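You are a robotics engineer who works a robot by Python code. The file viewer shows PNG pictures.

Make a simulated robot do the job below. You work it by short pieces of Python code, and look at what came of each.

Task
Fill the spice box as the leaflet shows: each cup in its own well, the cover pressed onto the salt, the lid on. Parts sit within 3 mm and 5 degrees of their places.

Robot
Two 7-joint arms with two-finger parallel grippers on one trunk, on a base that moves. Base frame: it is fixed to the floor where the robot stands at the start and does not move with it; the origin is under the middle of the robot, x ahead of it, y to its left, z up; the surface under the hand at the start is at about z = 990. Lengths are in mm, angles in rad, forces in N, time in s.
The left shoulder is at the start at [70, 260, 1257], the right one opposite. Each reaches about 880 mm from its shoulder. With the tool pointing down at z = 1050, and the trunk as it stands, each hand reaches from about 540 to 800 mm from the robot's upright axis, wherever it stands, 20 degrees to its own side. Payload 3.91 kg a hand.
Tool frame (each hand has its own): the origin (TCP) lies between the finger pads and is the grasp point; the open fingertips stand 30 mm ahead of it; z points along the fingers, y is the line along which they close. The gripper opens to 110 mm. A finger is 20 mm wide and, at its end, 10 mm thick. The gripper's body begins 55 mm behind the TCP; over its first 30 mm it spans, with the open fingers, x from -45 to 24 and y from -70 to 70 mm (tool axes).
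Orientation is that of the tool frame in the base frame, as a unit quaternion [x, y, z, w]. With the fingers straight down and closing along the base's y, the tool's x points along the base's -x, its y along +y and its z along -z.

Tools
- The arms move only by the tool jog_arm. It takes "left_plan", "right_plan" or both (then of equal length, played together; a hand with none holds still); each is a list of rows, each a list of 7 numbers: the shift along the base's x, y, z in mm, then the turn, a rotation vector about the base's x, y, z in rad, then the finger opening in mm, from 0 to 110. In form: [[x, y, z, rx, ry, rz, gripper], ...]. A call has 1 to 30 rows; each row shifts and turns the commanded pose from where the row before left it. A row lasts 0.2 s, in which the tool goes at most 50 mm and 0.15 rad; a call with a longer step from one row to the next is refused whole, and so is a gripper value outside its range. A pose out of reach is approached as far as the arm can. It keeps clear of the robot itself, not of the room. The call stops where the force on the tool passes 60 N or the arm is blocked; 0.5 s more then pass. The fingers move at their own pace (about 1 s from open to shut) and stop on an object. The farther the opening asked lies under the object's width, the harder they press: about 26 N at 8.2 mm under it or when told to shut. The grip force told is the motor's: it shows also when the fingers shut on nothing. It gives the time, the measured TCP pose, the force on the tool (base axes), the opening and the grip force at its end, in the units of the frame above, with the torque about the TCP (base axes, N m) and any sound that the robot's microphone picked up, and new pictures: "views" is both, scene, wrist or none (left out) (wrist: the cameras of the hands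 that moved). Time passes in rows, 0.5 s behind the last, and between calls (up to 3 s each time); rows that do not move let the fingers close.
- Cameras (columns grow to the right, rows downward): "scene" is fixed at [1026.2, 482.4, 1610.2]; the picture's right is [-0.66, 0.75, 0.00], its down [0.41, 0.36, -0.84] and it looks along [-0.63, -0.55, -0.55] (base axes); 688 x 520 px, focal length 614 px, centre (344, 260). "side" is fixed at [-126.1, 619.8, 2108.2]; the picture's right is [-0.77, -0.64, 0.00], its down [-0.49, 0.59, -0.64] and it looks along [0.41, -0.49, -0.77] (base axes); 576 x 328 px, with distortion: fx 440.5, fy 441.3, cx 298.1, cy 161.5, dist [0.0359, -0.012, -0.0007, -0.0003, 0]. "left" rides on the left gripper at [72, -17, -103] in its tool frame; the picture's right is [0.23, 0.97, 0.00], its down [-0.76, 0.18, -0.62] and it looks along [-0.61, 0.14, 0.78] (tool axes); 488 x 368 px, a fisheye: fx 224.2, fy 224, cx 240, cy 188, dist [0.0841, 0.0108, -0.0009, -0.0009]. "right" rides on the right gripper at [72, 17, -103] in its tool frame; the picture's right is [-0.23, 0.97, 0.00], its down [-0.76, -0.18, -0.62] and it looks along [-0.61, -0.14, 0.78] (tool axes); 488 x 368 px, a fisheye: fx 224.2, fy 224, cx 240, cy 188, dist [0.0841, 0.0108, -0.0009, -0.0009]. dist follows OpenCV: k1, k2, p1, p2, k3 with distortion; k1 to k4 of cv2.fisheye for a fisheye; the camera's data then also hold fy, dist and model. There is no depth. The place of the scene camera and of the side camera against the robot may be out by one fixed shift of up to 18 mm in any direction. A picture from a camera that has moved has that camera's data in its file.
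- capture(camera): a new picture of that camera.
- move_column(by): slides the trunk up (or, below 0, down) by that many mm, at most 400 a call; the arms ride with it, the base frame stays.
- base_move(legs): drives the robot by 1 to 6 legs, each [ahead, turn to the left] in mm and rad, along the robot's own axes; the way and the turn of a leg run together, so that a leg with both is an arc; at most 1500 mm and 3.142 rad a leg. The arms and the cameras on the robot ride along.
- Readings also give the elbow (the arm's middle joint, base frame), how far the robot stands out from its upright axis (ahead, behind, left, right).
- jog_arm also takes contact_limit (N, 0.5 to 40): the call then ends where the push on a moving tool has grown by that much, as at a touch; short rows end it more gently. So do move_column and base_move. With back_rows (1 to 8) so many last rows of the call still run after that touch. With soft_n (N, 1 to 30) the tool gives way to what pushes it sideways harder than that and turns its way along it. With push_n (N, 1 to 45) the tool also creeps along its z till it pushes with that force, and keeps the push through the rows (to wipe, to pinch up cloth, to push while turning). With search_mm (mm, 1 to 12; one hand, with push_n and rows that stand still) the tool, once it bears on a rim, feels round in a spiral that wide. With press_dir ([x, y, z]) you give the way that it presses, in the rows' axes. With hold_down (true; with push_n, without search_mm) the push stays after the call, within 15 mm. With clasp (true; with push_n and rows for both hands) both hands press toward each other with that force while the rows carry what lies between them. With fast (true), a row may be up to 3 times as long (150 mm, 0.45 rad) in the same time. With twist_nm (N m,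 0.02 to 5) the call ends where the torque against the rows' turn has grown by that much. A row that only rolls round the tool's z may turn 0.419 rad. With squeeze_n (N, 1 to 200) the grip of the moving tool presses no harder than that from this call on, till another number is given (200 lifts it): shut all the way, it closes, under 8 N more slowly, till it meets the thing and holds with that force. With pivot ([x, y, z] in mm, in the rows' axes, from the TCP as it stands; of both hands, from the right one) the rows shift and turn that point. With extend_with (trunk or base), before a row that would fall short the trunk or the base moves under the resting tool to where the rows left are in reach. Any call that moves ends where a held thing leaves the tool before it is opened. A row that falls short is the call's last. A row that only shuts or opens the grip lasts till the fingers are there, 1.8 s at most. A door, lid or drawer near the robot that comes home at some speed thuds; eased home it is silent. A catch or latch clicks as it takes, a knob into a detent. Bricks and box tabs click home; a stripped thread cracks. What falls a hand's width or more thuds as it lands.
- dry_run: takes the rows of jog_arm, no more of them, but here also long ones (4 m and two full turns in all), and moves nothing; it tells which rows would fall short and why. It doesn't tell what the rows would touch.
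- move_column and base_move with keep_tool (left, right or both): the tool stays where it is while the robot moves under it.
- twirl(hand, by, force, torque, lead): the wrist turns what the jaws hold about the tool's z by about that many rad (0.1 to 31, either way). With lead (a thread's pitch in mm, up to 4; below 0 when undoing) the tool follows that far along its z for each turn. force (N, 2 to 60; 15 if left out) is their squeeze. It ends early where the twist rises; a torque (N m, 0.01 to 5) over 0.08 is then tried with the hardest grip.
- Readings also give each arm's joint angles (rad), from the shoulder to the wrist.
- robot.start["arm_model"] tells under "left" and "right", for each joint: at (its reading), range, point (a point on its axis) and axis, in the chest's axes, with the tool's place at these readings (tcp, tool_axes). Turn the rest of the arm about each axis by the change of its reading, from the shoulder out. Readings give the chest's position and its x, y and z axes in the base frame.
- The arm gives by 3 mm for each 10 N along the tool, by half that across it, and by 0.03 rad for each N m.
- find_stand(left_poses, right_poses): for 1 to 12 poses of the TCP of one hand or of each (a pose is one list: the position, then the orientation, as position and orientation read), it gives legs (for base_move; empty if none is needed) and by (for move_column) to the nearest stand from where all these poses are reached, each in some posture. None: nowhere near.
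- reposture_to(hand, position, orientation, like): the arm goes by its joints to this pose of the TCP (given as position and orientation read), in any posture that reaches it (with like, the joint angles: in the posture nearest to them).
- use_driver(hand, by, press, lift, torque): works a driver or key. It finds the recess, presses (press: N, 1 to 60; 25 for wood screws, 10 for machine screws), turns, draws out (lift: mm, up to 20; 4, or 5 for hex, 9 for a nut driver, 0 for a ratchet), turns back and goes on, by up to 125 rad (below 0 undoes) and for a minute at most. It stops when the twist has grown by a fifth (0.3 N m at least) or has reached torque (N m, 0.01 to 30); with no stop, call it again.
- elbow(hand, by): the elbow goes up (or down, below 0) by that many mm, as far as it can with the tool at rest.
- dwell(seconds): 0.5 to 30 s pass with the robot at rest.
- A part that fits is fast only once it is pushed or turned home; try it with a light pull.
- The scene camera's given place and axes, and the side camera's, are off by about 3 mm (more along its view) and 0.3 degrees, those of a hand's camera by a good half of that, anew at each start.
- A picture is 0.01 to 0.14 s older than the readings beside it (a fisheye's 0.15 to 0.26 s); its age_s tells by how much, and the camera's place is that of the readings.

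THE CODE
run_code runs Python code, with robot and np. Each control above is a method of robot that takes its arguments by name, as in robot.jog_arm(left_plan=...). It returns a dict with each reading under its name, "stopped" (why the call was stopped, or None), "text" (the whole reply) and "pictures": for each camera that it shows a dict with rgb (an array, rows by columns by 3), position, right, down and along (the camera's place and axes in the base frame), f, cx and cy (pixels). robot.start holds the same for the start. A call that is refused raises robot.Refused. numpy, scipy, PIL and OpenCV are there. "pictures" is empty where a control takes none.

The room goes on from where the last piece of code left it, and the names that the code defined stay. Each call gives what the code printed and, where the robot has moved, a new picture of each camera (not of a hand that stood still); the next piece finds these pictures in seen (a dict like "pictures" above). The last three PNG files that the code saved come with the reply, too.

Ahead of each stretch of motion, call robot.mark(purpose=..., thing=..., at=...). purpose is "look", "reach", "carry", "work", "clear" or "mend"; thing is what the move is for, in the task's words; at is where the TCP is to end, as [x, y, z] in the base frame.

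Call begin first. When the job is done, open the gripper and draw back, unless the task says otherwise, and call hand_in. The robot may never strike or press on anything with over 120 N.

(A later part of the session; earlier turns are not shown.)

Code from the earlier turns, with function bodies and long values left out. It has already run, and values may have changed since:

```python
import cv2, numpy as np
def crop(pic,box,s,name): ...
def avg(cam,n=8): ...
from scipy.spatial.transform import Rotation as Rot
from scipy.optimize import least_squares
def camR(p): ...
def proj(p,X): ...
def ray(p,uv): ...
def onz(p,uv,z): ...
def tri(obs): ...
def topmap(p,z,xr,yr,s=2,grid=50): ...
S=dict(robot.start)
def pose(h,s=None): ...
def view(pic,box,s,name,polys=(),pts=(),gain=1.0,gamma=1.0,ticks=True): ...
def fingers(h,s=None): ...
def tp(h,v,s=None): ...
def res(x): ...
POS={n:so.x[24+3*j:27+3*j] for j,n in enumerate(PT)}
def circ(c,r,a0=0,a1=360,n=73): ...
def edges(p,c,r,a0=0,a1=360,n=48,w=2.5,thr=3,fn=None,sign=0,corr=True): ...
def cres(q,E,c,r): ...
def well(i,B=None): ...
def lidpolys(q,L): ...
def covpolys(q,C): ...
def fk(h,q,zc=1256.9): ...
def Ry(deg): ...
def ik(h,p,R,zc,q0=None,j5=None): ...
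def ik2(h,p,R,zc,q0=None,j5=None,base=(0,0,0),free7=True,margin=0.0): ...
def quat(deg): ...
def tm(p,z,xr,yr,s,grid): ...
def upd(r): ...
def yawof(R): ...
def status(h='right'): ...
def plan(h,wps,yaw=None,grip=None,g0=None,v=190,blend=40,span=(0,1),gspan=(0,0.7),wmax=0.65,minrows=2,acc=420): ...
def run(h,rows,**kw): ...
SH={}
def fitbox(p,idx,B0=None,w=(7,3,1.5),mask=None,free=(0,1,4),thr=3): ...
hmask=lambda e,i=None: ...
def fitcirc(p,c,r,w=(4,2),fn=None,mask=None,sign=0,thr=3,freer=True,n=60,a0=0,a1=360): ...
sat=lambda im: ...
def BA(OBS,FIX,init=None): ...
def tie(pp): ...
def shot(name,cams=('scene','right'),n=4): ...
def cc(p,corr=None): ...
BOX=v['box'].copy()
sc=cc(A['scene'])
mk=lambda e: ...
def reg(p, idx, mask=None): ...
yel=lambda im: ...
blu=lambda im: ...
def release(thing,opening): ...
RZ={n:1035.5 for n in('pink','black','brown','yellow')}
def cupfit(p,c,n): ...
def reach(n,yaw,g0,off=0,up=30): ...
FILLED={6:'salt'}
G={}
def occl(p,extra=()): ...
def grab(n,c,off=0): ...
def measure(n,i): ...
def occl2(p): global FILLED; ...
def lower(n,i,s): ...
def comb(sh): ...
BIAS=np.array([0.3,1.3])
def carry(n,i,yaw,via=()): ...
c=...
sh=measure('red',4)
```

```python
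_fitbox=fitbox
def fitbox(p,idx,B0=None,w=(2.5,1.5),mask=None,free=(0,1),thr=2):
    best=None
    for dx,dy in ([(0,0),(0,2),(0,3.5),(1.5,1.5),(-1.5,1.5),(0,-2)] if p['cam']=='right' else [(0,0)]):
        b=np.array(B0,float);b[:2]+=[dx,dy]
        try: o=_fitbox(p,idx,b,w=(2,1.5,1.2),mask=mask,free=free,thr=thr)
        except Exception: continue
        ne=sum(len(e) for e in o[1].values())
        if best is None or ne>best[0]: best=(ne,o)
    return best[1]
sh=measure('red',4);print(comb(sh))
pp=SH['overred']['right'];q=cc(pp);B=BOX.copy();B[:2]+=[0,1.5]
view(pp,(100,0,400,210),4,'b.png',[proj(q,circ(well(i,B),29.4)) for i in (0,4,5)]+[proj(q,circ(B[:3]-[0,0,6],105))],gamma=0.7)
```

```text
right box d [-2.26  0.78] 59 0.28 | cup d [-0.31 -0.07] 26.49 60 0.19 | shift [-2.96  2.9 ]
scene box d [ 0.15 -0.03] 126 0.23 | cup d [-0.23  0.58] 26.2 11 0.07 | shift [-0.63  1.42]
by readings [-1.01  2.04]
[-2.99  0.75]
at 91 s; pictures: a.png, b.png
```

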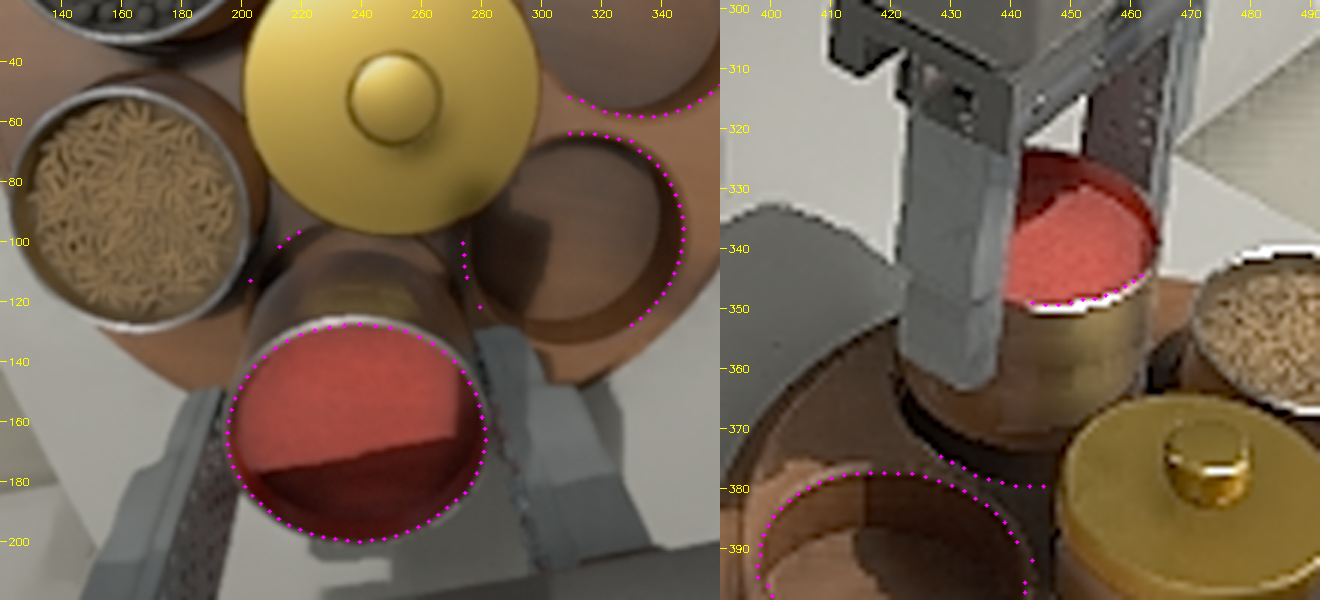

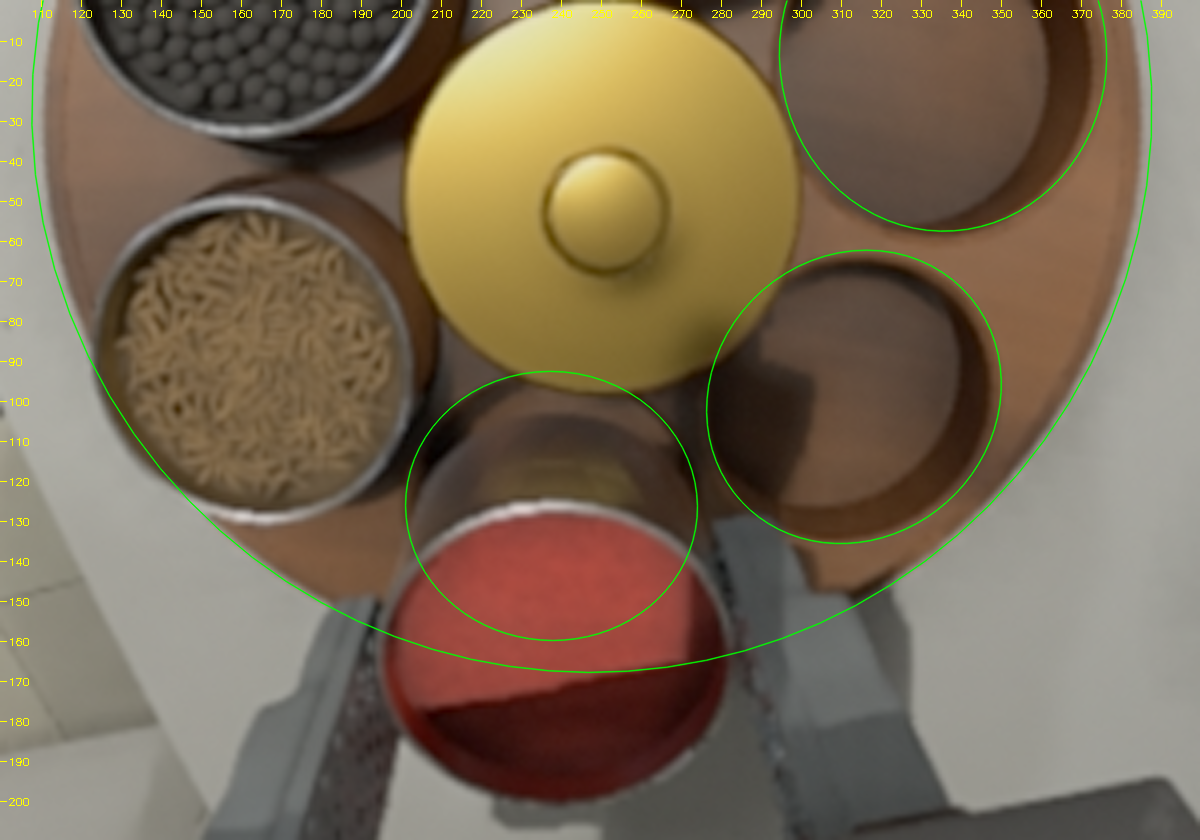

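```python
def fitfull(p,idx,mask,RO,freeR=False,B0=None):
    q=cc(p);B=BOX.copy() if B0 is None else B0.copy();ro=RO
    if p['cam']=='right' and B0 is None:B[1]+=1
    for ww,wo in((0,5),(2.5,3),(1.5,1.5)):
        E={}
        for i in (idx if ww else []):
            e=edges(p,well(i,B),B[5],w=ww,thr=2,n=60)
            if len(e): e=e[mask(e)]
            if len(e)>2:E[i]=e
        eo=edges(p,B[:3]-[0,0,6.5],ro,w=wo,thr=2,n=140,fn=sat,sign=-1);eo=eo[mask(eo)]
        X=onz(q,eo,B[2]-6.5).reshape(-1,3);nr=(X-B[:3])[:,:2];eo=eo[((q['position']-X)[:,:2]*nr).sum(1)<0]
        def f(x):
            b=B.copy();b[:3]=x[:3]
            return np.concatenate([cres(q,E[i],well(i,b),b[5]) for i in E]+[cres(q,eo,b[:3]-[0,0,6.5],x[3] if freeR else ro),[(x[2]-BOX[2])/4,(x[3]-RO)/10]])
        so=least_squares(f,np.r_[B[:3],ro],loss='cauchy',f_scale=0.6);B[:3]=so.x[:3]
        if freeR: ro=so.x[3]
    E['o']=eo
    return B,E,np.median(np.abs(so.fun)),ro
F=FILLED;FILLED={6:'salt'}
for k in('saltover','saltin','covover','covpull'):
    pp=SH[k]['right'];B,E,m,ro=fitfull(pp,range(6),occl(pp),104,True);print(k,B[:3],round(m,2),round(ro,2),len(E['o']))
FILLED=F
pp=SH['overred']['right'];p,R=pose('right');c0=p+R@G['red']['off']
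for RO in(103.5,104):
    B,E,m,ro=fitfull(pp,[0,4,5],occl(pp,[np.vstack([circ(c0,30),circ(c0-[0,0,43],30)])]),RO);print(B[:3]-BOX[:3],m,len(E['o']))
view(pp,(100,0,400,210),4,'b.png',[],np.vstack(list(E.values())),gamma=0.7)
```

```text
saltover [ 481.97  244.25 1016.66] 0.36 104.88 76
saltin [ 482.55  243.86 1016.74] 0.42 105.81 73
covover [ 481.44  244.71 1018.29] 0.36 104.82 93
covpull [ 481.65  244.1  1018.99] 0.3 105.12 88
[-0.11  0.35 -0.74] 0.22840717653834947 43
[-0.17  0.41 -1.73] 0.44642850722217214 43
at 91 s; pictures: b.png
```

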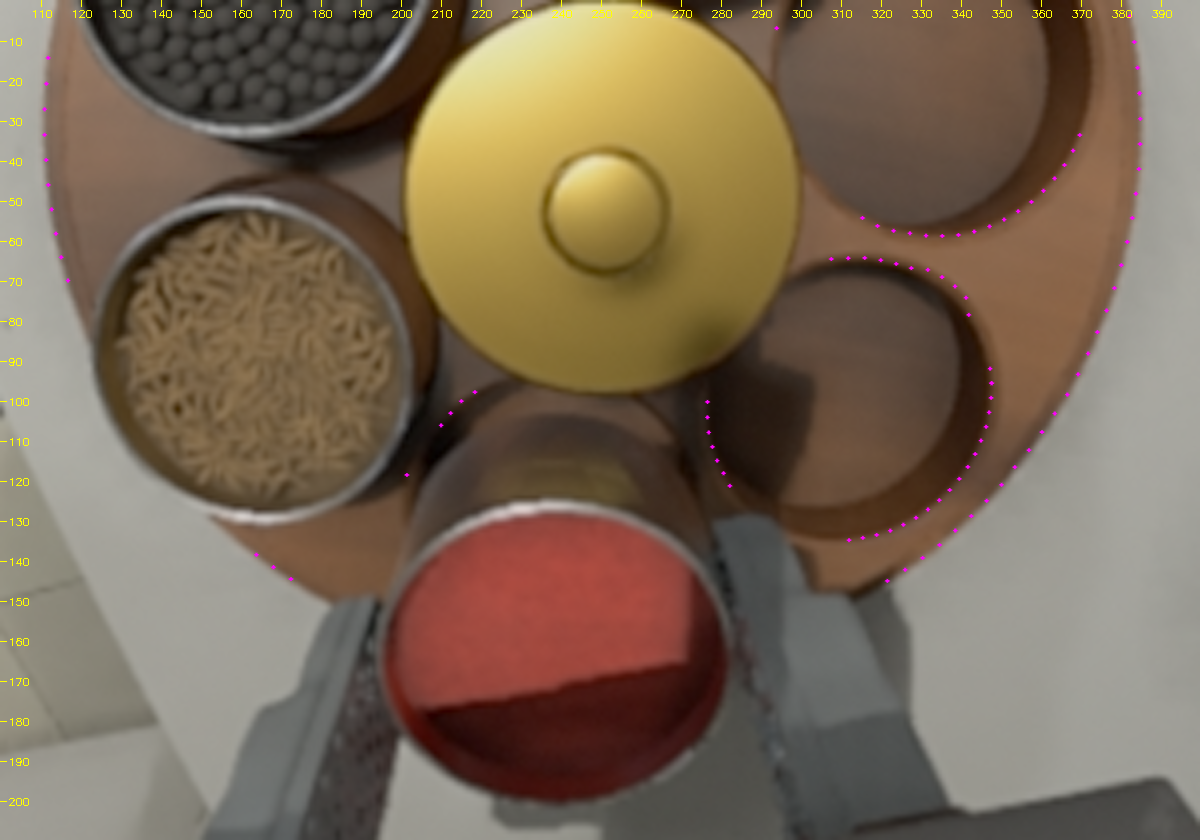

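```python
def fitbox(p,idx,B0=None,w=(2.5,1.5),mask=None,free=(0,1),thr=2):
    if p['cam']=='right':
        B,E,m,ro=fitfull(p,idx,mask,104.5,True);print('   z,R',round(B[2],1),round(ro,1));return B,E,m
    return _fitbox(p,idx,B0,w=(2,1.5,1.2),mask=mask,free=free,thr=thr)
if lower('red',4,(-0.8,1.6)):
    release('red spice cup',63)
    c=reach('green',-80,63)
```

```text
t 93.8 stop stopped in row 11 (right hand): the force on the tool changed by as much as was asked; the commanded pose now lies on the row's line, as far along as the tool got | p [ 458.2  185.8 1056. ] yaw -91.9 zaxis [-4.3 -1.3] | w 55.5 gf 17.3 F [-0.5, -0.5, 0.7] T [-0.02, -0.03, 0.0] 
   elbow [392.3, -26.6, 1403.9] q [1.991, 0.058, -1.937, 1.85, -1.133, 0.316, -1.47] chest [9.9, 284.9, 1258.6]
  >> right joints allow a turn about the tool's z of: [4.538, -1.571]
  >> stopped in row 11 (right hand): the force on the tool changed by as much as was asked; the commanded pose now lies on the row's line, as far along as the tool got
seat: expected 1055.0 got 1056.0 rise from pick 10.7
t 95.3 stop None | p [ 457.8  185.  1054.9] yaw -91.9 zaxis [-4.3 -1.3] | w 63.1 gf 0.0 F [-0.7, -0.1, 0.3] T [0.0, 0.02, 0.0] 
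   elbow [389.1, -26.0, 1404.6] q [1.991, 0.059, -1.937, 1.854, -1.133, 0.314, -1.466] chest [10.1, 284.9, 1258.6]
  >> left_mean force: [0.15, -0.06, 0.03]
  >> right_mean force: [0.03, 0.08, 0.31]
  >> right joints allow a turn about the tool's z of: [4.538, -1.571]
10 every row is in reach
t 97.8 stop None | p [ 667.3  113.8 1073.5] yaw -80.0 zaxis [5.4 3.3] | w 79.3 gf 0.0 F [-0.2, -0.4, -0.6] T [-0.01, -0.03, 0.0] 
   elbow [405.8, 61.1, 1354.0] q [1.902, -0.211, -2.491, 0.738, -1.042, 0.93, -2.405] chest [10.1, 285.2, 1258.6]
  >> right joints allow a turn about the tool's z of: [5.76, -0.698]
green seen [ 667.56  115.12 1033.  ] 26.0 60 0.3 was [ 666.8   112.04 1032.12]
at 98 s; pictures: scene, right, side, a.png
```

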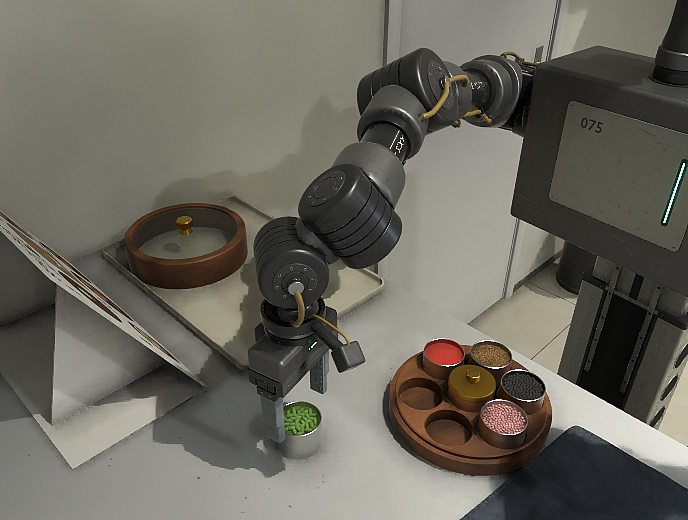

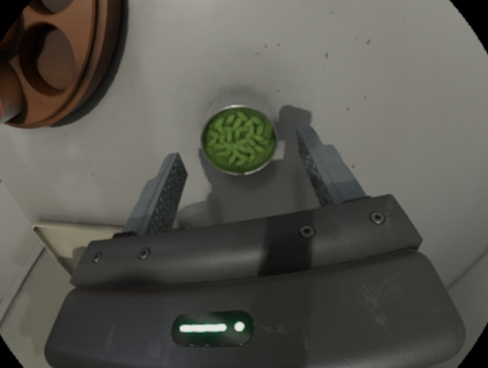

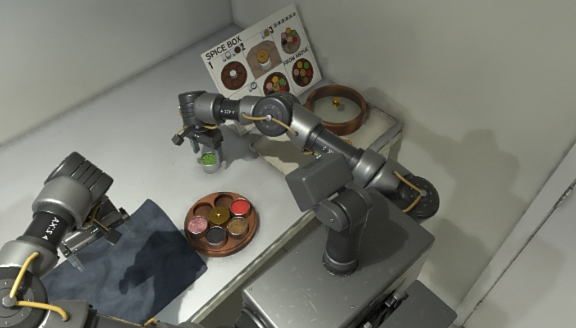

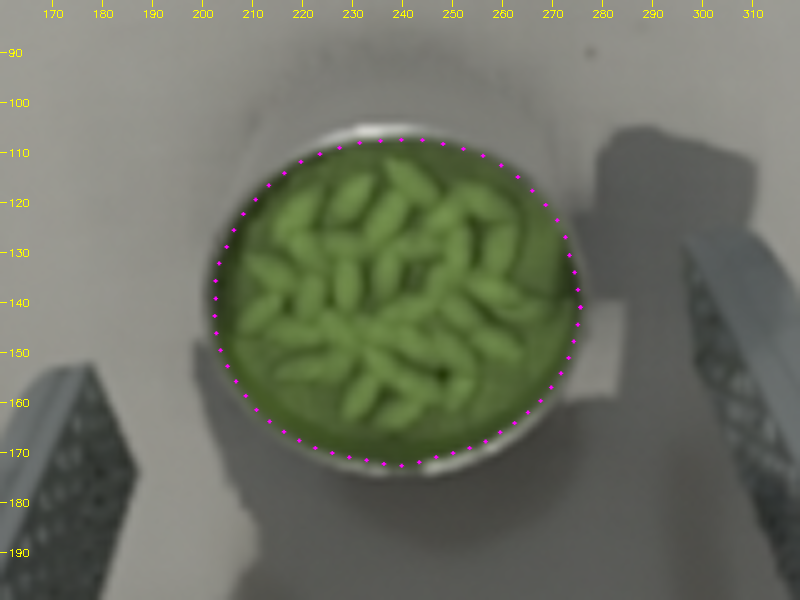

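```python
c[:2]=(c[:2]*2+POS['green'][:2])/3
grab('green',c,off=2)
carry('green',5,-40)
sh=measure('green',5);print(comb(sh))
```

```text
t 99.8 stop None | p [ 667.5  112.2 1046.7] yaw -80.0 zaxis [-5.6 -0.5] | w 55.0 gf 18.0 F [0.8, 0.4, 1.4] T [0.06, 0.0, 0.01] 
   elbow [409.4, 59.0, 1337.5] q [1.861, -0.206, -2.485, 0.747, -1.021, 0.888, -2.389] chest [10.1, 285.1, 1258.6]
  >> right joints allow a turn about the tool's z of: [5.76, -0.698]
in hand [ 0.8  -0.33 13.7 ] 26.55 0.25
12 every row is in reach
t 102.6 stop None | p [ 519.4  192.2 1082.5] yaw -39.9 zaxis [2.6 1.2] | w 55.0 gf 18.5 F [0.6, -0.6, -0.9] T [0.0, -0.02, 0.01] 
   elbow [375.1, 13.7, 1441.9] q [2.128, -0.052, -2.155, 1.606, -0.934, 0.532, -2.496] chest [10.0, 284.9, 1258.1]
  >> right joints allow a turn about the tool's z of: [5.585, -0.698]
   z,R 1014.3 106.0
right box d [-0.77 -1.06] 73 0.15 | cup d [0.1  0.16] 26.28 60 0.2 | shift [ 1.1  -0.91]
scene box d [ 0.15 -0.03] 81 0.24 | cup d [-3.57 -1.63] 26.2 8 0.26 | shift [5.69 1.91]
by readings [1.97 0.3 ]
[ 1.53 -0.63]
at 103 s; pictures: scene, right, side, a.png
```

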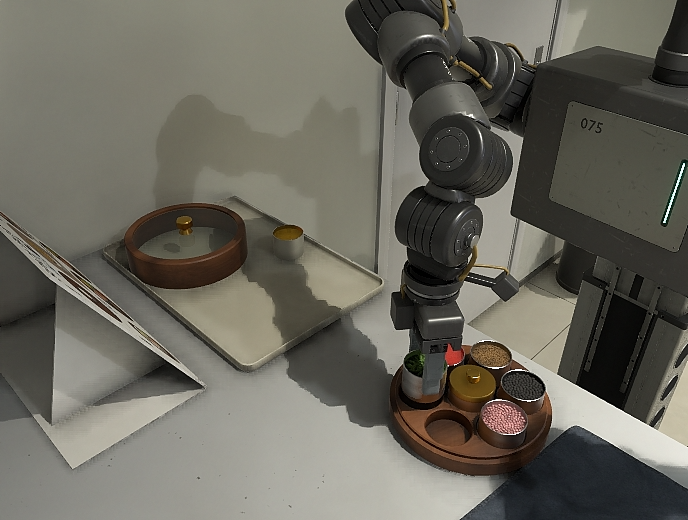

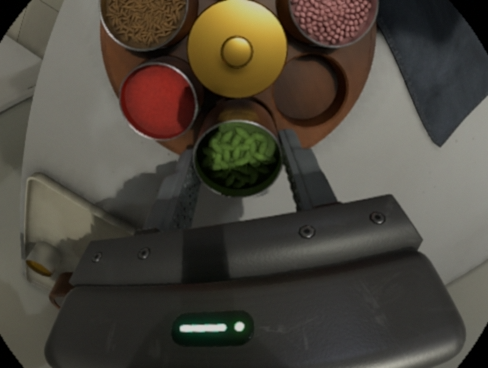

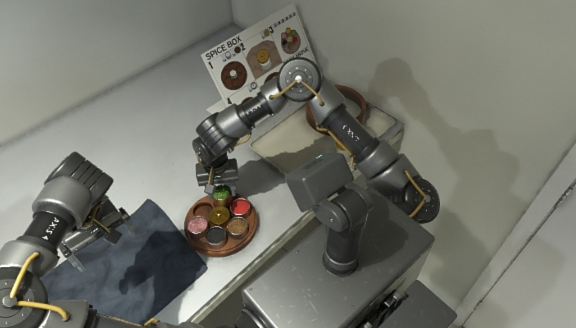

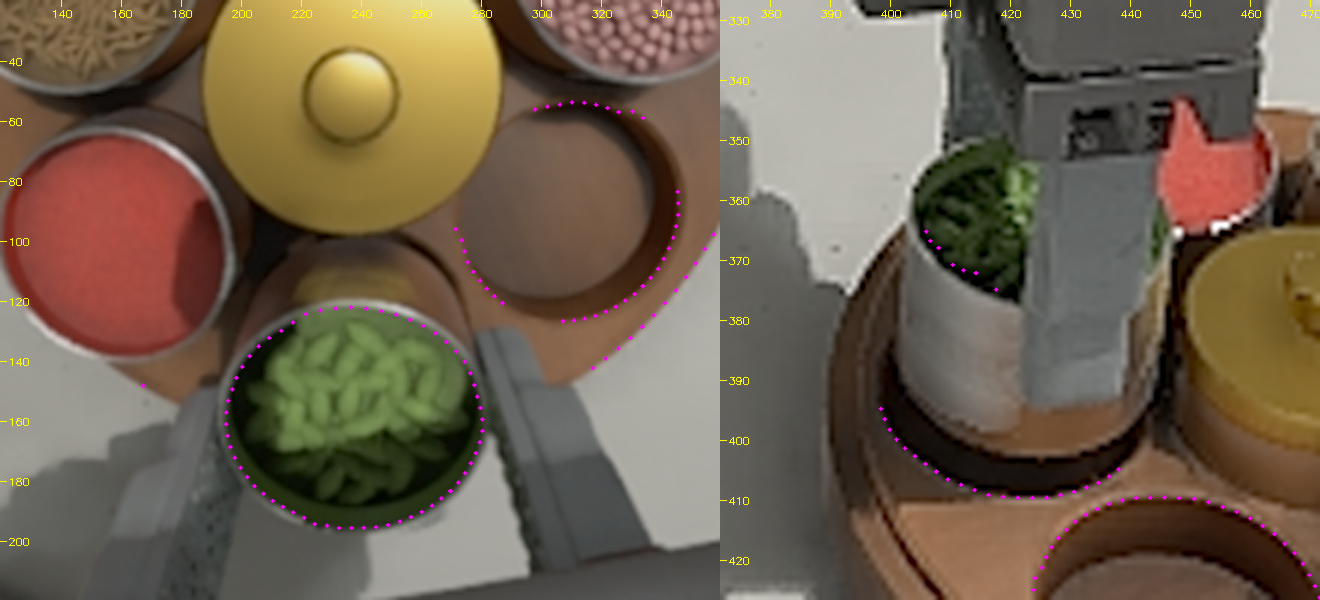

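```python
p,R=pose('right');c0=p+R@G['green']['off'];pp=SH['overgreen']['scene']
cb,r_,e,m=fitcirc(pp,c0,26.2,w=(2,1.5),fn=lambda im:np.log(im[...,2]+15)*50,sign=1,freer=False,mask=lambda e:(e[:,0]<420)&((e[:,1]>353)));print(cb-c0,m,len(e),well(5)[:2]-cb[:2])
view(pp,(385,340,460,415),12,'a.png',[proj(sc,circ(c0,27.8)),proj(sc,circ(c0-[0,0,42.5],27.5)),proj(sc,circ(well(5),29.3))],e,gamma=0.7)
```

```text
[-0.8  -0.99  0.  ] 0.10307503441793646 20 [2.77 1.29]
at 103 s; pictures: a.png
```

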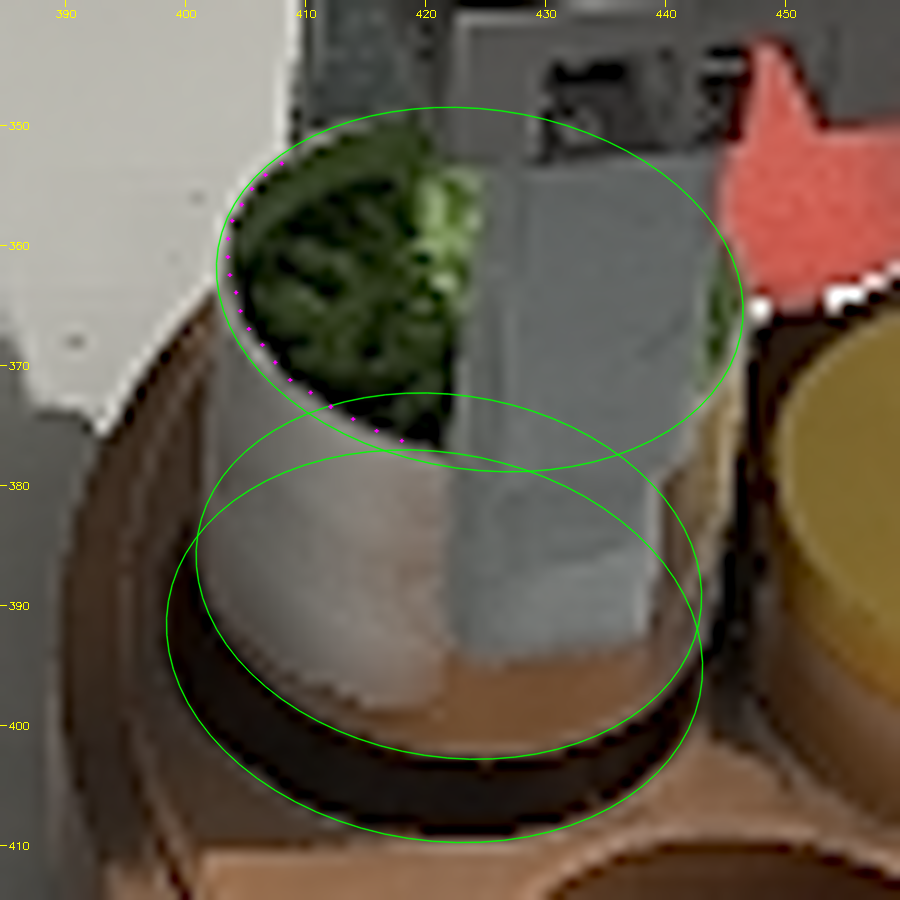

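```python
if lower('green',5,(1.4,0.0)):
    release('green spice cup',63)
    c=reach('yellow',-120,63,off=-3.5)
```

```text
t 105.3 stop stopped in row 11 (right hand): the force on the tool changed by as much as was asked; the commanded pose now lies on the row's line, as far along as the tool got | p [ 521.7  192.9 1057.2] yaw -39.9 zaxis [2.6 1.2] | w 55.0 gf 17.3 F [-0.7, -0.3, 0.4] T [-0.03, 0.01, -0.01] 
   elbow [381.3, 15.5, 1426.0] q [2.077, -0.061, -2.176, 1.599, -0.918, 0.485, -2.496] chest [9.9, 284.9, 1258.1]
  >> right joints allow a turn about the tool's z of: [5.585, -0.698]
  >> stopped in row 11 (right hand): the force on the tool changed by as much as was asked; the commanded pose now lies on the row's line, as far along as the tool got
seat: expected 1056.4 got 1057.2 rise from pick 10.5
t 106.2 stop None | p [ 521.9  193.1 1057.1] yaw -39.9 zaxis [2.6 1.2] | w 63.4 gf 0.1 F [-0.2, 0.9, -0.4] T [0.01, -0.02, -0.01] 
   elbow [381.3, 15.5, 1426.0] q [2.077, -0.061, -2.176, 1.599, -0.918, 0.485, -2.496] chest [10.0, 284.9, 1258.1]
  >> left_mean force: [0.04, 0.21, -0.1]
  >> right_mean force: [-0.01, -0.15, 0.26]
  >> right joints allow a turn about the tool's z of: [5.585, -0.698]
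21 every row is in reach
t 110.8 stop None | p [ 372.  -204.4 1079.5] yaw -120.0 zaxis [-4.7  4.2] | w 80.2 gf 0.0 F [-0.3, 0.0, 0.7] T [-0.04, -0.01, 0.05] 
   elbow [168.3, -314.2, 1394.2] q [2.34, 1.012, -2.354, 2.065, -1.306, 0.291, -1.829] chest [9.9, 284.7, 1257.9]
  >> right joints allow a turn about the tool's z of: [4.712, -1.047]
yellow seen [ 371.86 -206.93 1037.  ] 26.07 56 0.28 was [ 371.15 -207.67 1036.31]
at 111 s; pictures: scene, right, side, a.png
```

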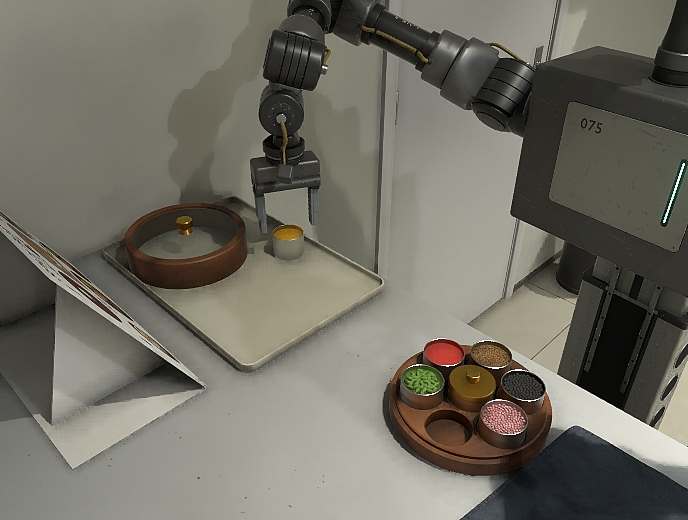

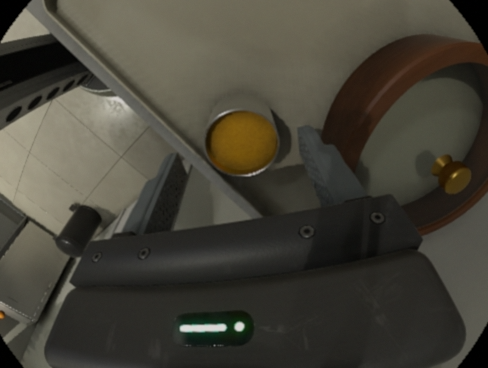

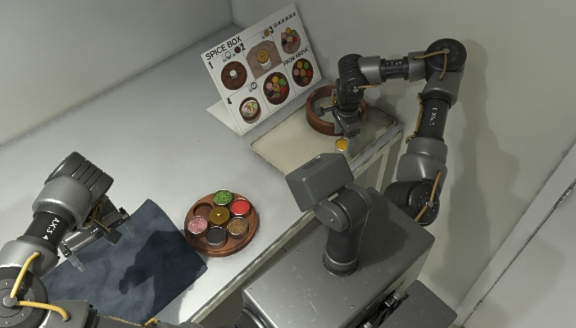

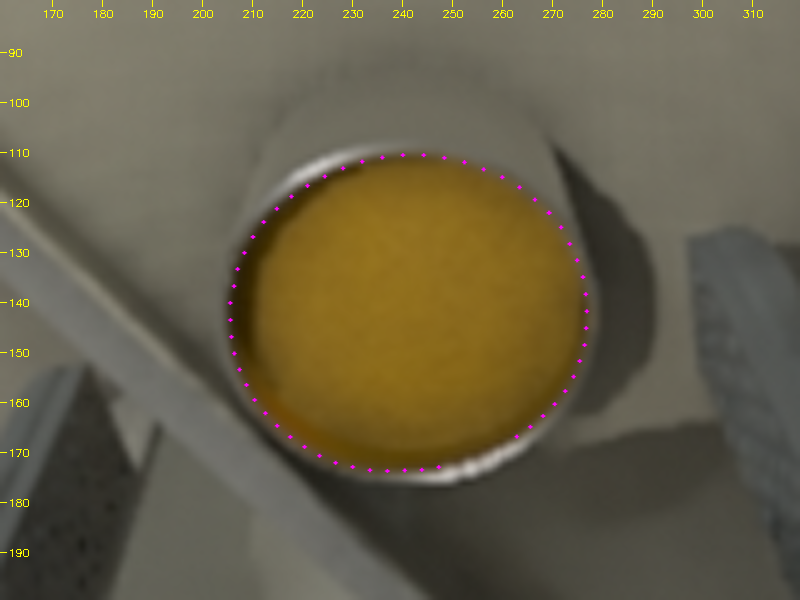

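```python
def grab(n,c,off=0,dz=11.5):
    p,R=pose('right');yaw=yawof(R);t=c[:2]-off*Ry(yaw)[:2,0]
    robot.mark(purpose='reach',thing=n+' spice cup',at=[t[0],t[1],RZ[n]+dz])
    r=run('right',plan('right',[(t[0],t[1],RZ[n]+28),(t[0],t[1],RZ[n]+dz)],yaw,70,80,blend=12)+[[0,0,0,0,0,0,0]],squeeze_n=20)
    assert not r['stopped'] and 52<S['right_gripper_width']<58
    p,R=pose('right');G[n]=dict(dz=p[2]-RZ[n],zp=p[2])
    d=shot('grip'+n,('right',))
    c,r_,e,m=cupfit(d['right'],c,n);G[n]['off']=R.T@(c-p);print('in hand',G[n]['off'],round(r_,2),round(m,2))
c[:2]=(c[:2]*2+POS['yellow'][:2])/3
grab('yellow',c,off=-4,dz=14)
carry('yellow',0,-172.4)
sh=measure('yellow',0);print(comb(sh))
p,R=pose('right');c0=p+R@G['yellow']['off'];pp=SH['overyellow']['scene']
view(pp,(410,375,495,460),11,'b.png',[proj(sc,circ(c0,27.8)),proj(sc,circ(c0-[0,0,42.5],27.5)),proj(sc,circ(well(0),29.3))],gamma=0.7)
```

```text
t 112.8 stop None | p [ 375.1 -204.1 1052.2] yaw -120.0 zaxis [4.5 0.3] | w 55.3 gf 17.2 F [-0.6, 0.0, 0.1] T [0.0, 0.02, 0.03] 
   elbow [173.2, -316.2, 1383.1] q [2.279, 1.016, -2.381, 2.072, -1.239, 0.216, -1.817] chest [10.1, 284.5, 1258.3]
  >> right joints allow a turn about the tool's z of: [4.712, -1.222]
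in hand [-5.66 -0.24 15.19] 26.78 0.24
19 every row is in reach
t 117.1 stop None | p [ 550.5  254.2 1083.4] yaw -172.5 zaxis [-2.1  1.9] | w 55.3 gf 17.3 F [0.2, 0.2, -1.3] T [0.0, -0.02, 0.01] 
   elbow [390.1, 71.0, 1397.9] q [2.002, -0.208, -2.018, 1.265, -1.175, 0.562, -0.358] chest [10.0, 285.3, 1258.6]
  >> right joints allow a turn about the tool's z of: [3.491, -2.443]
   z,R 1017.5 106.2
right box d [-0.92  2.23] 34 0.2 | cup d [0.15 0.36] 26.53 60 0.2 | shift [-1.03 -0.09]
scene box d [-0.07 -1.18] 14 0.13 | cup d [ 0.34 -1.55] 26.2 33 0.14 | shift [-0.37 -1.57]
by readings [ 0.04 -1.95]
[ 0.39 -0.69]
at 117 s; pictures: scene, right, side, a.png, b.png
```

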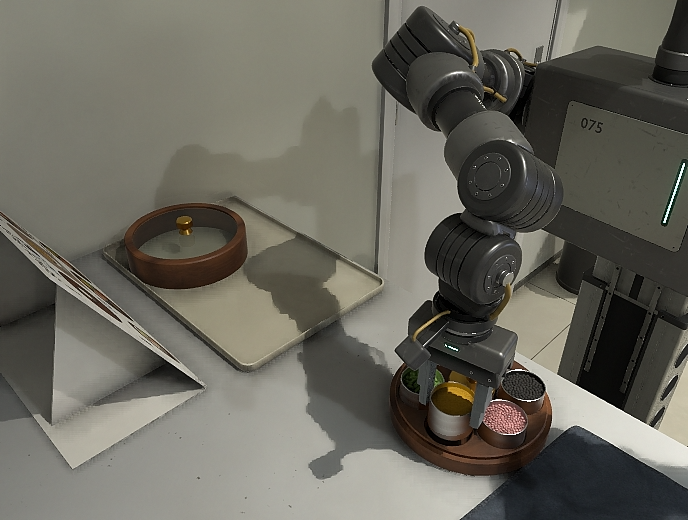

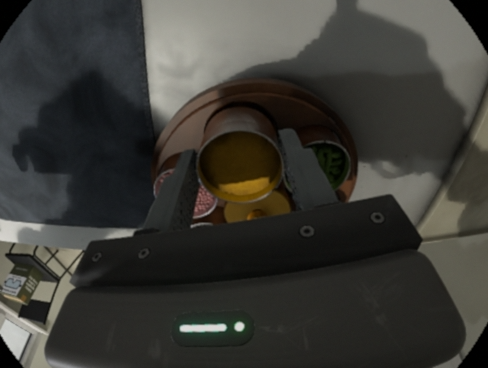

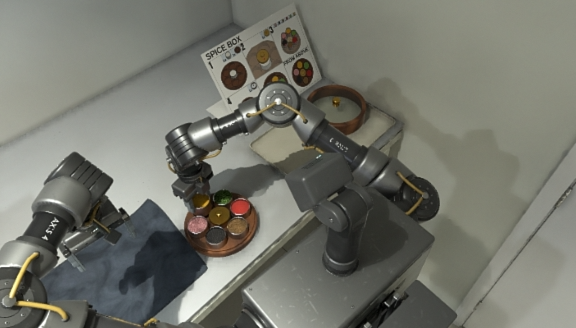

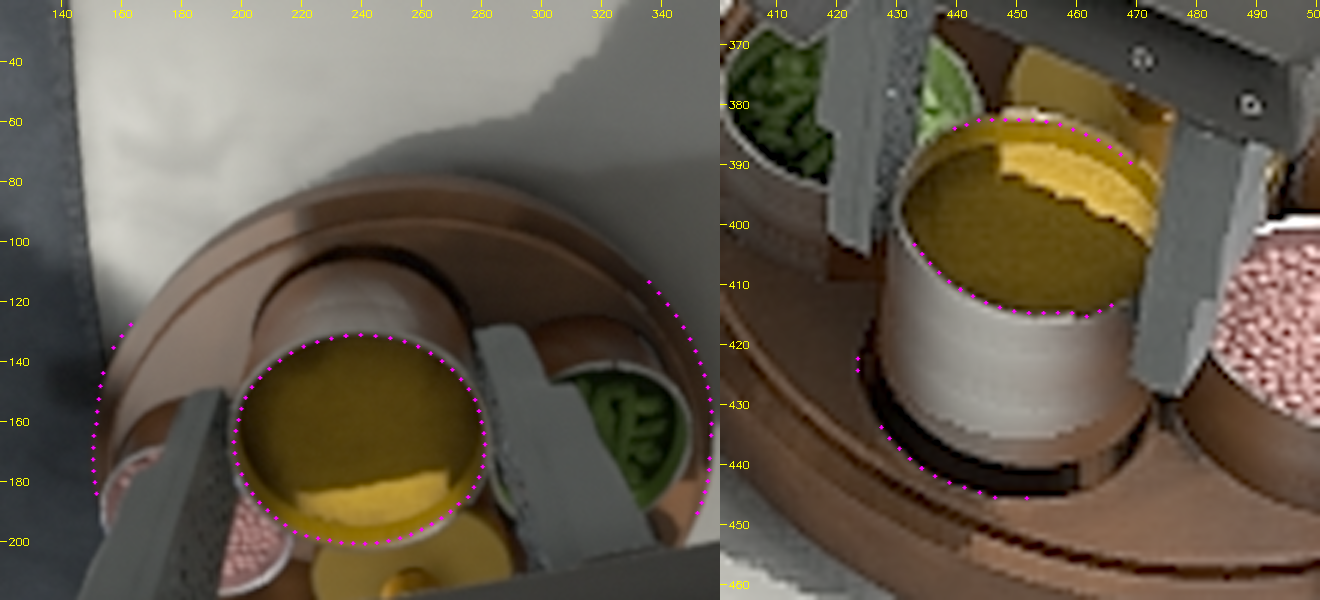

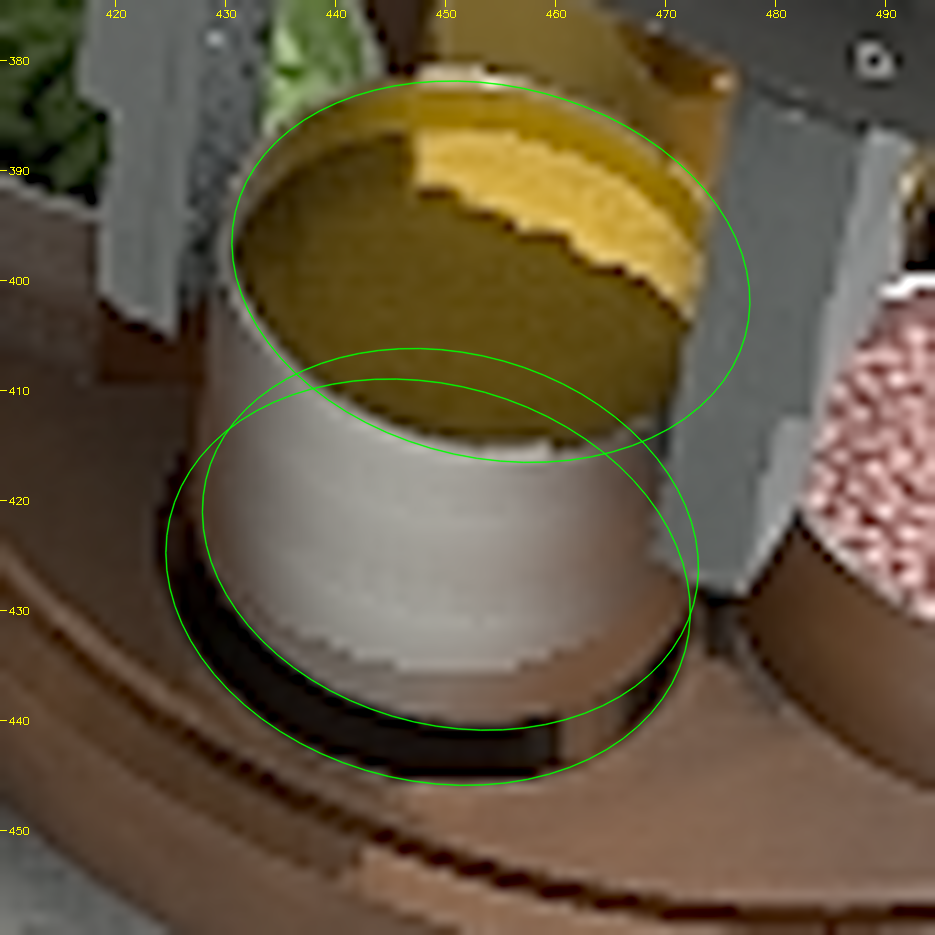

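```python
if lower('yellow',0,(-0.6,-0.6)):
    release('yellow spice cup',61)
base=(10.4,285.3,-8.4);Rb=Rot.from_euler('z',-8.4,degrees=True).as_matrix()
for nm,p_,yw in [('cover',(354,-295,1033),-97),('lid',(499.5,-337.5,1076),-125),('lidup',(499.5,-337.5,1150),-125)]:
  for j5 in(-1.1,-1.4):
    q_,e,el=ik2('right',p_,Ry(yw),1258,j5=j5,base=base,q0=[2.2,0.8,-2.3,1.2,-1.3,0.4,-2.4])
    print(nm,round(e,1),q_,'\n',(fk('right',q_,1258)[2][3:6]@Rb.T+[base[0],base[1],0]).round().tolist())
for k in('precov','presalt','preyellow','preblack'):
    s_=SH[k]['right']['S'];print(k,s_['stands out'],fk('right',s_['right_joint angles'])[2][3:6].round().tolist())
q=cc(SH['precov']['right'])
print('skirting',onz(q,[(153,111),(100,133),(55,153)],0))
print('counter/wall',onz(sc,[(100,250),(75,260),(220,200)],990))
view(SH['preyellow']['scene'],(40,170,280,300),5,'a.png',[proj(sc,np.array([[x,y,990] for x in range(300,700,20)])) for y in(-470,-490)],gamma=0.8,gain=1.5)
```

```text
t 119.8 stop stopped in row 11 (right hand): the force on the tool changed by as much as was asked; the commanded pose now lies on the row's line, as far along as the tool got | p [ 548.9  254.7 1056.8] yaw -172.7 zaxis [-2.  -0.1] | w 55.3 gf 17.9 F [-0.7, -0.2, 0.3] T [-0.02, -0.01, -0.01] 
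   elbow [399.4, 69.9, 1382.9] q [1.953, -0.208, -2.03, 1.274, -1.154, 0.511, -0.344] chest [10.0, 285.0, 1258.6]
  >> right joints allow a turn about the tool's z of: [3.491, -2.443]
  >> stopped in row 11 (right hand): the force on the tool changed by as much as was asked; the commanded pose now lies on the row's line, as far along as the tool got
seat: expected 1057.9 got 1056.8 rise from pick 4.6
t 120.5 stop None | p [ 549.   254.9 1056.6] yaw -172.7 zaxis [-2.  -0.1] | w 61.3 gf 0.0 F [0.6, 0.3, 0.2] T [-0.01, 0.03, 0.02] 
   elbow [399.4, 69.9, 1382.9] q [1.951, -0.208, -2.03, 1.274, -1.154, 0.511, -0.344] chest [10.0, 285.0, 1258.6]
  >> left_mean force: [0.23, -0.01, -0.32]
  >> right_mean force: [0.05, 0.01, 0.01]
  >> right joints allow a turn about the tool's z of: [3.491, -2.443]
cover 0.0 [ 2.37  1.14 -2.57  1.87 -1.25  0.22 -2.56] 
 [[129.0, -337.0, 1363.0], [347.0, -280.0, 1299.0], [354.0, -295.0, 1223.0]]
cover 0.0 [ 2.21  1.21 -2.29  1.85 -1.4   0.17 -2.59] 
 [[125.0, -345.0, 1333.0], [349.0, -283.0, 1299.0], [354.0, -295.0, 1223.0]]
lid 0.0 [ 2.11  0.73 -2.57  1.15 -1.17  0.6  -2.34] 
 [[267.0, -259.0, 1387.0], [491.0, -294.0, 1330.0], [500.0, -338.0, 1266.0]]
lid 0.0 [ 2.    0.79 -2.26  1.05 -1.4   0.44 -2.48] 
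 [[267.0, -270.0, 1359.0], [498.0, -304.0, 1336.0], [500.0, -338.0, 1266.0]]
lidup 0.0 [ 2.2   0.67 -2.57  1.02 -1.35  0.7  -2.49] 
 [[269.0, -240.0, 1418.0], [497.0, -288.0, 1399.0], [500.0, -338.0, 1340.0]]
lidup 0.0 [ 2.18  0.68 -2.51  1.   -1.4   0.66 -2.52] 
 [[270.0, -243.0, 1413.0], [499.0, -290.0, 1401.0], [500.0, -338.0, 1340.0]]
precov [503.0, 284.0, 549.0, 679.0] [[201.0, -599.0, 1368.0], [413.0, -504.0, 1339.0], [424.0, -521.0, 1264.0]]
presalt [720.0, 284.0, 549.0, 349.0] [[426.0, -267.0, 1387.0], [620.0, -143.0, 1342.0], [659.0, -173.0, 1282.0]]
preyellow [504.0, 284.0, 549.0, 651.0] [[242.0, -570.0, 1394.0], [413.0, -417.0, 1344.0], [430.0, -430.0, 1270.0]]
preblack [569.0, 284.0, 549.0, 588.0] [[316.0, -504.0, 1412.0], [485.0, -359.0, 1341.0], [508.0, -374.0, 1268.0]]
skirting [[ -213.72  -424.01     0.  ]
 [ -616.81  -400.4      0.  ]
 [-1077.53  -364.09     0.  ]]
counter/wall [[ 596.69 -477.54  990.  ]
 [ 644.6  -480.98  990.  ]
 [ 322.52 -465.28  990.  ]]
at 121 s; pictures: scene, right, side, a.png
```

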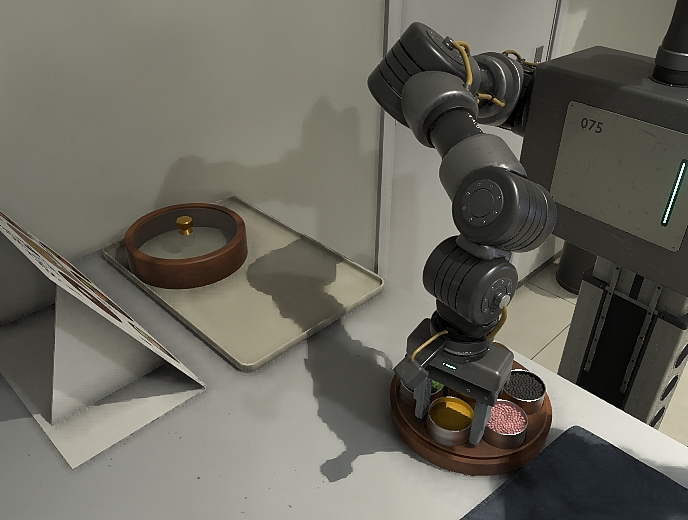

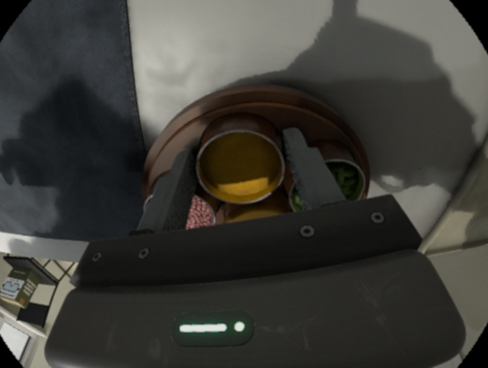

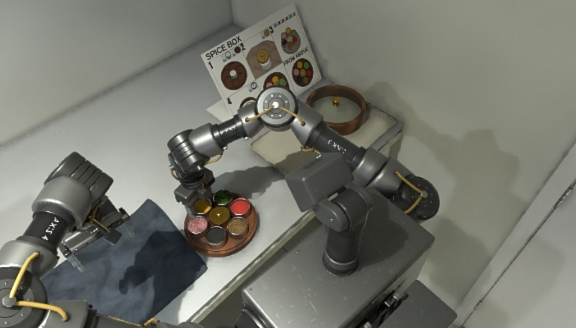

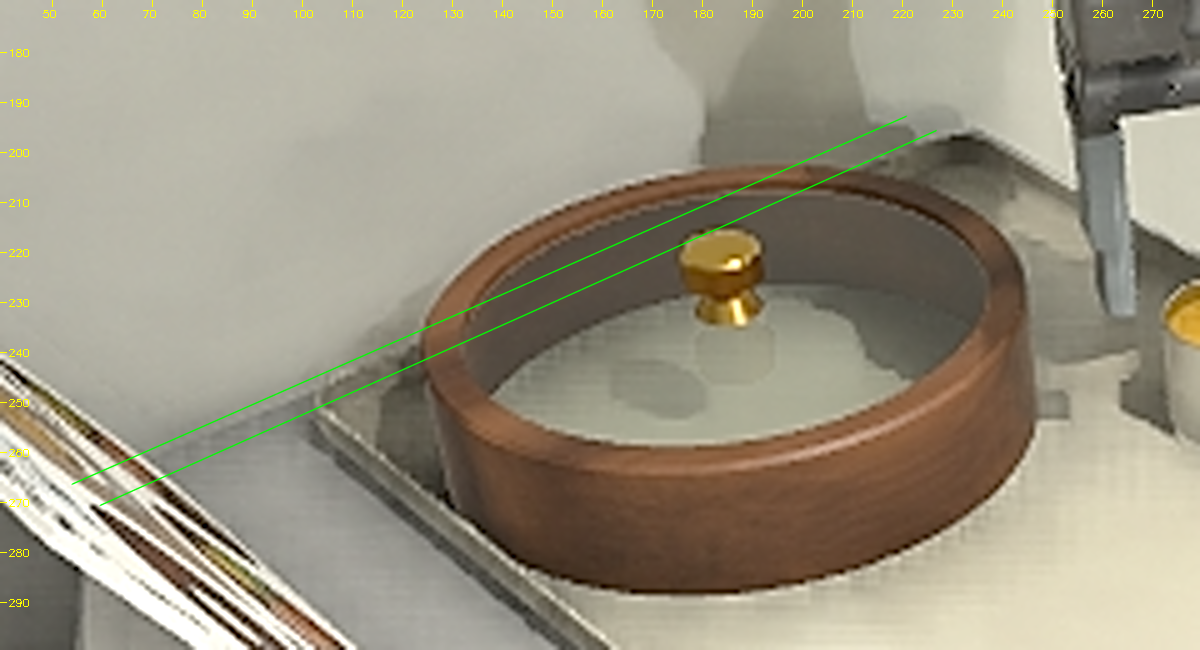

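```python
LID=np.array([499.5,-337.5,1043.])
p,_=pose('right')
robot.mark(purpose='reach',thing='lid',at=[LID[0],LID[1],1076])
rows=plan('right',[(p[0],p[1],1145),(LID[0],LID[1],1145),(LID[0],LID[1],1110)],-125,52,61,blend=[(58,70),(70,32)],v=230,gspan=(0.3,0.7),span=(0.12,0.9))
dr=robot.dry_run(right_plan=rows)['text'];print(len(rows),dr);assert dr.startswith('every')
run('right',rows)
d=shot('prelid',('scene','right','left','side'));q=cc(d['right'])
def lidpolys(q,L): return [proj(q,circ(L,91)),proj(q,circ(L-[0,0,48.5],105)),proj(q,circ(L+[0,0,24],14))]
view(d['right'],(80,0,400,230),3.8,'a.png',lidpolys(q,LID),gamma=0.7)
view(d['scene'],(375,320,570,490),6,'b.png',[proj(sc,circ(np.r_[well(i)[:2],1042.7],27.8)) for i in range(6)],gamma=0.8)
for i in range(6):
    n=FILLED[i];c,r_,e,m=cupfit(d['scene'],np.r_[well(i)[:2],1042.7],n);print(n,c[:2]-well(i)[:2],round(r_,1),round(m,2))
```

```text
18 every row is in reach
t 124.7 stop None | p [ 500.6 -340.9 1108.8] yaw -125.0 zaxis [ 0.9 -1.8] | w 52.3 gf 0.2 F [-0.3, -0.3, -0.7] T [0.04, -0.01, -0.01] 
   elbow [267.6, -254.8, 1400.8] q [2.159, 0.709, -2.569, 1.105, -1.237, 0.644, -2.396] chest [10.0, 284.5, 1258.8]
  >> right joints allow a turn about the tool's z of: [5.411, -0.524]
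yellow [0.56 0.85] 26.2 0.11
pink [1.12 1.25] 26.0 0.23
black [-0.05  1.77] 26.4 0.15
brown [-0.38  0.07] 26.2 0.11
red [0.06 0.06] 26.4 0.19
green [0.04 0.34] 25.9 0.14
at 125 s; pictures: scene, right, side, a.png, b.png
```

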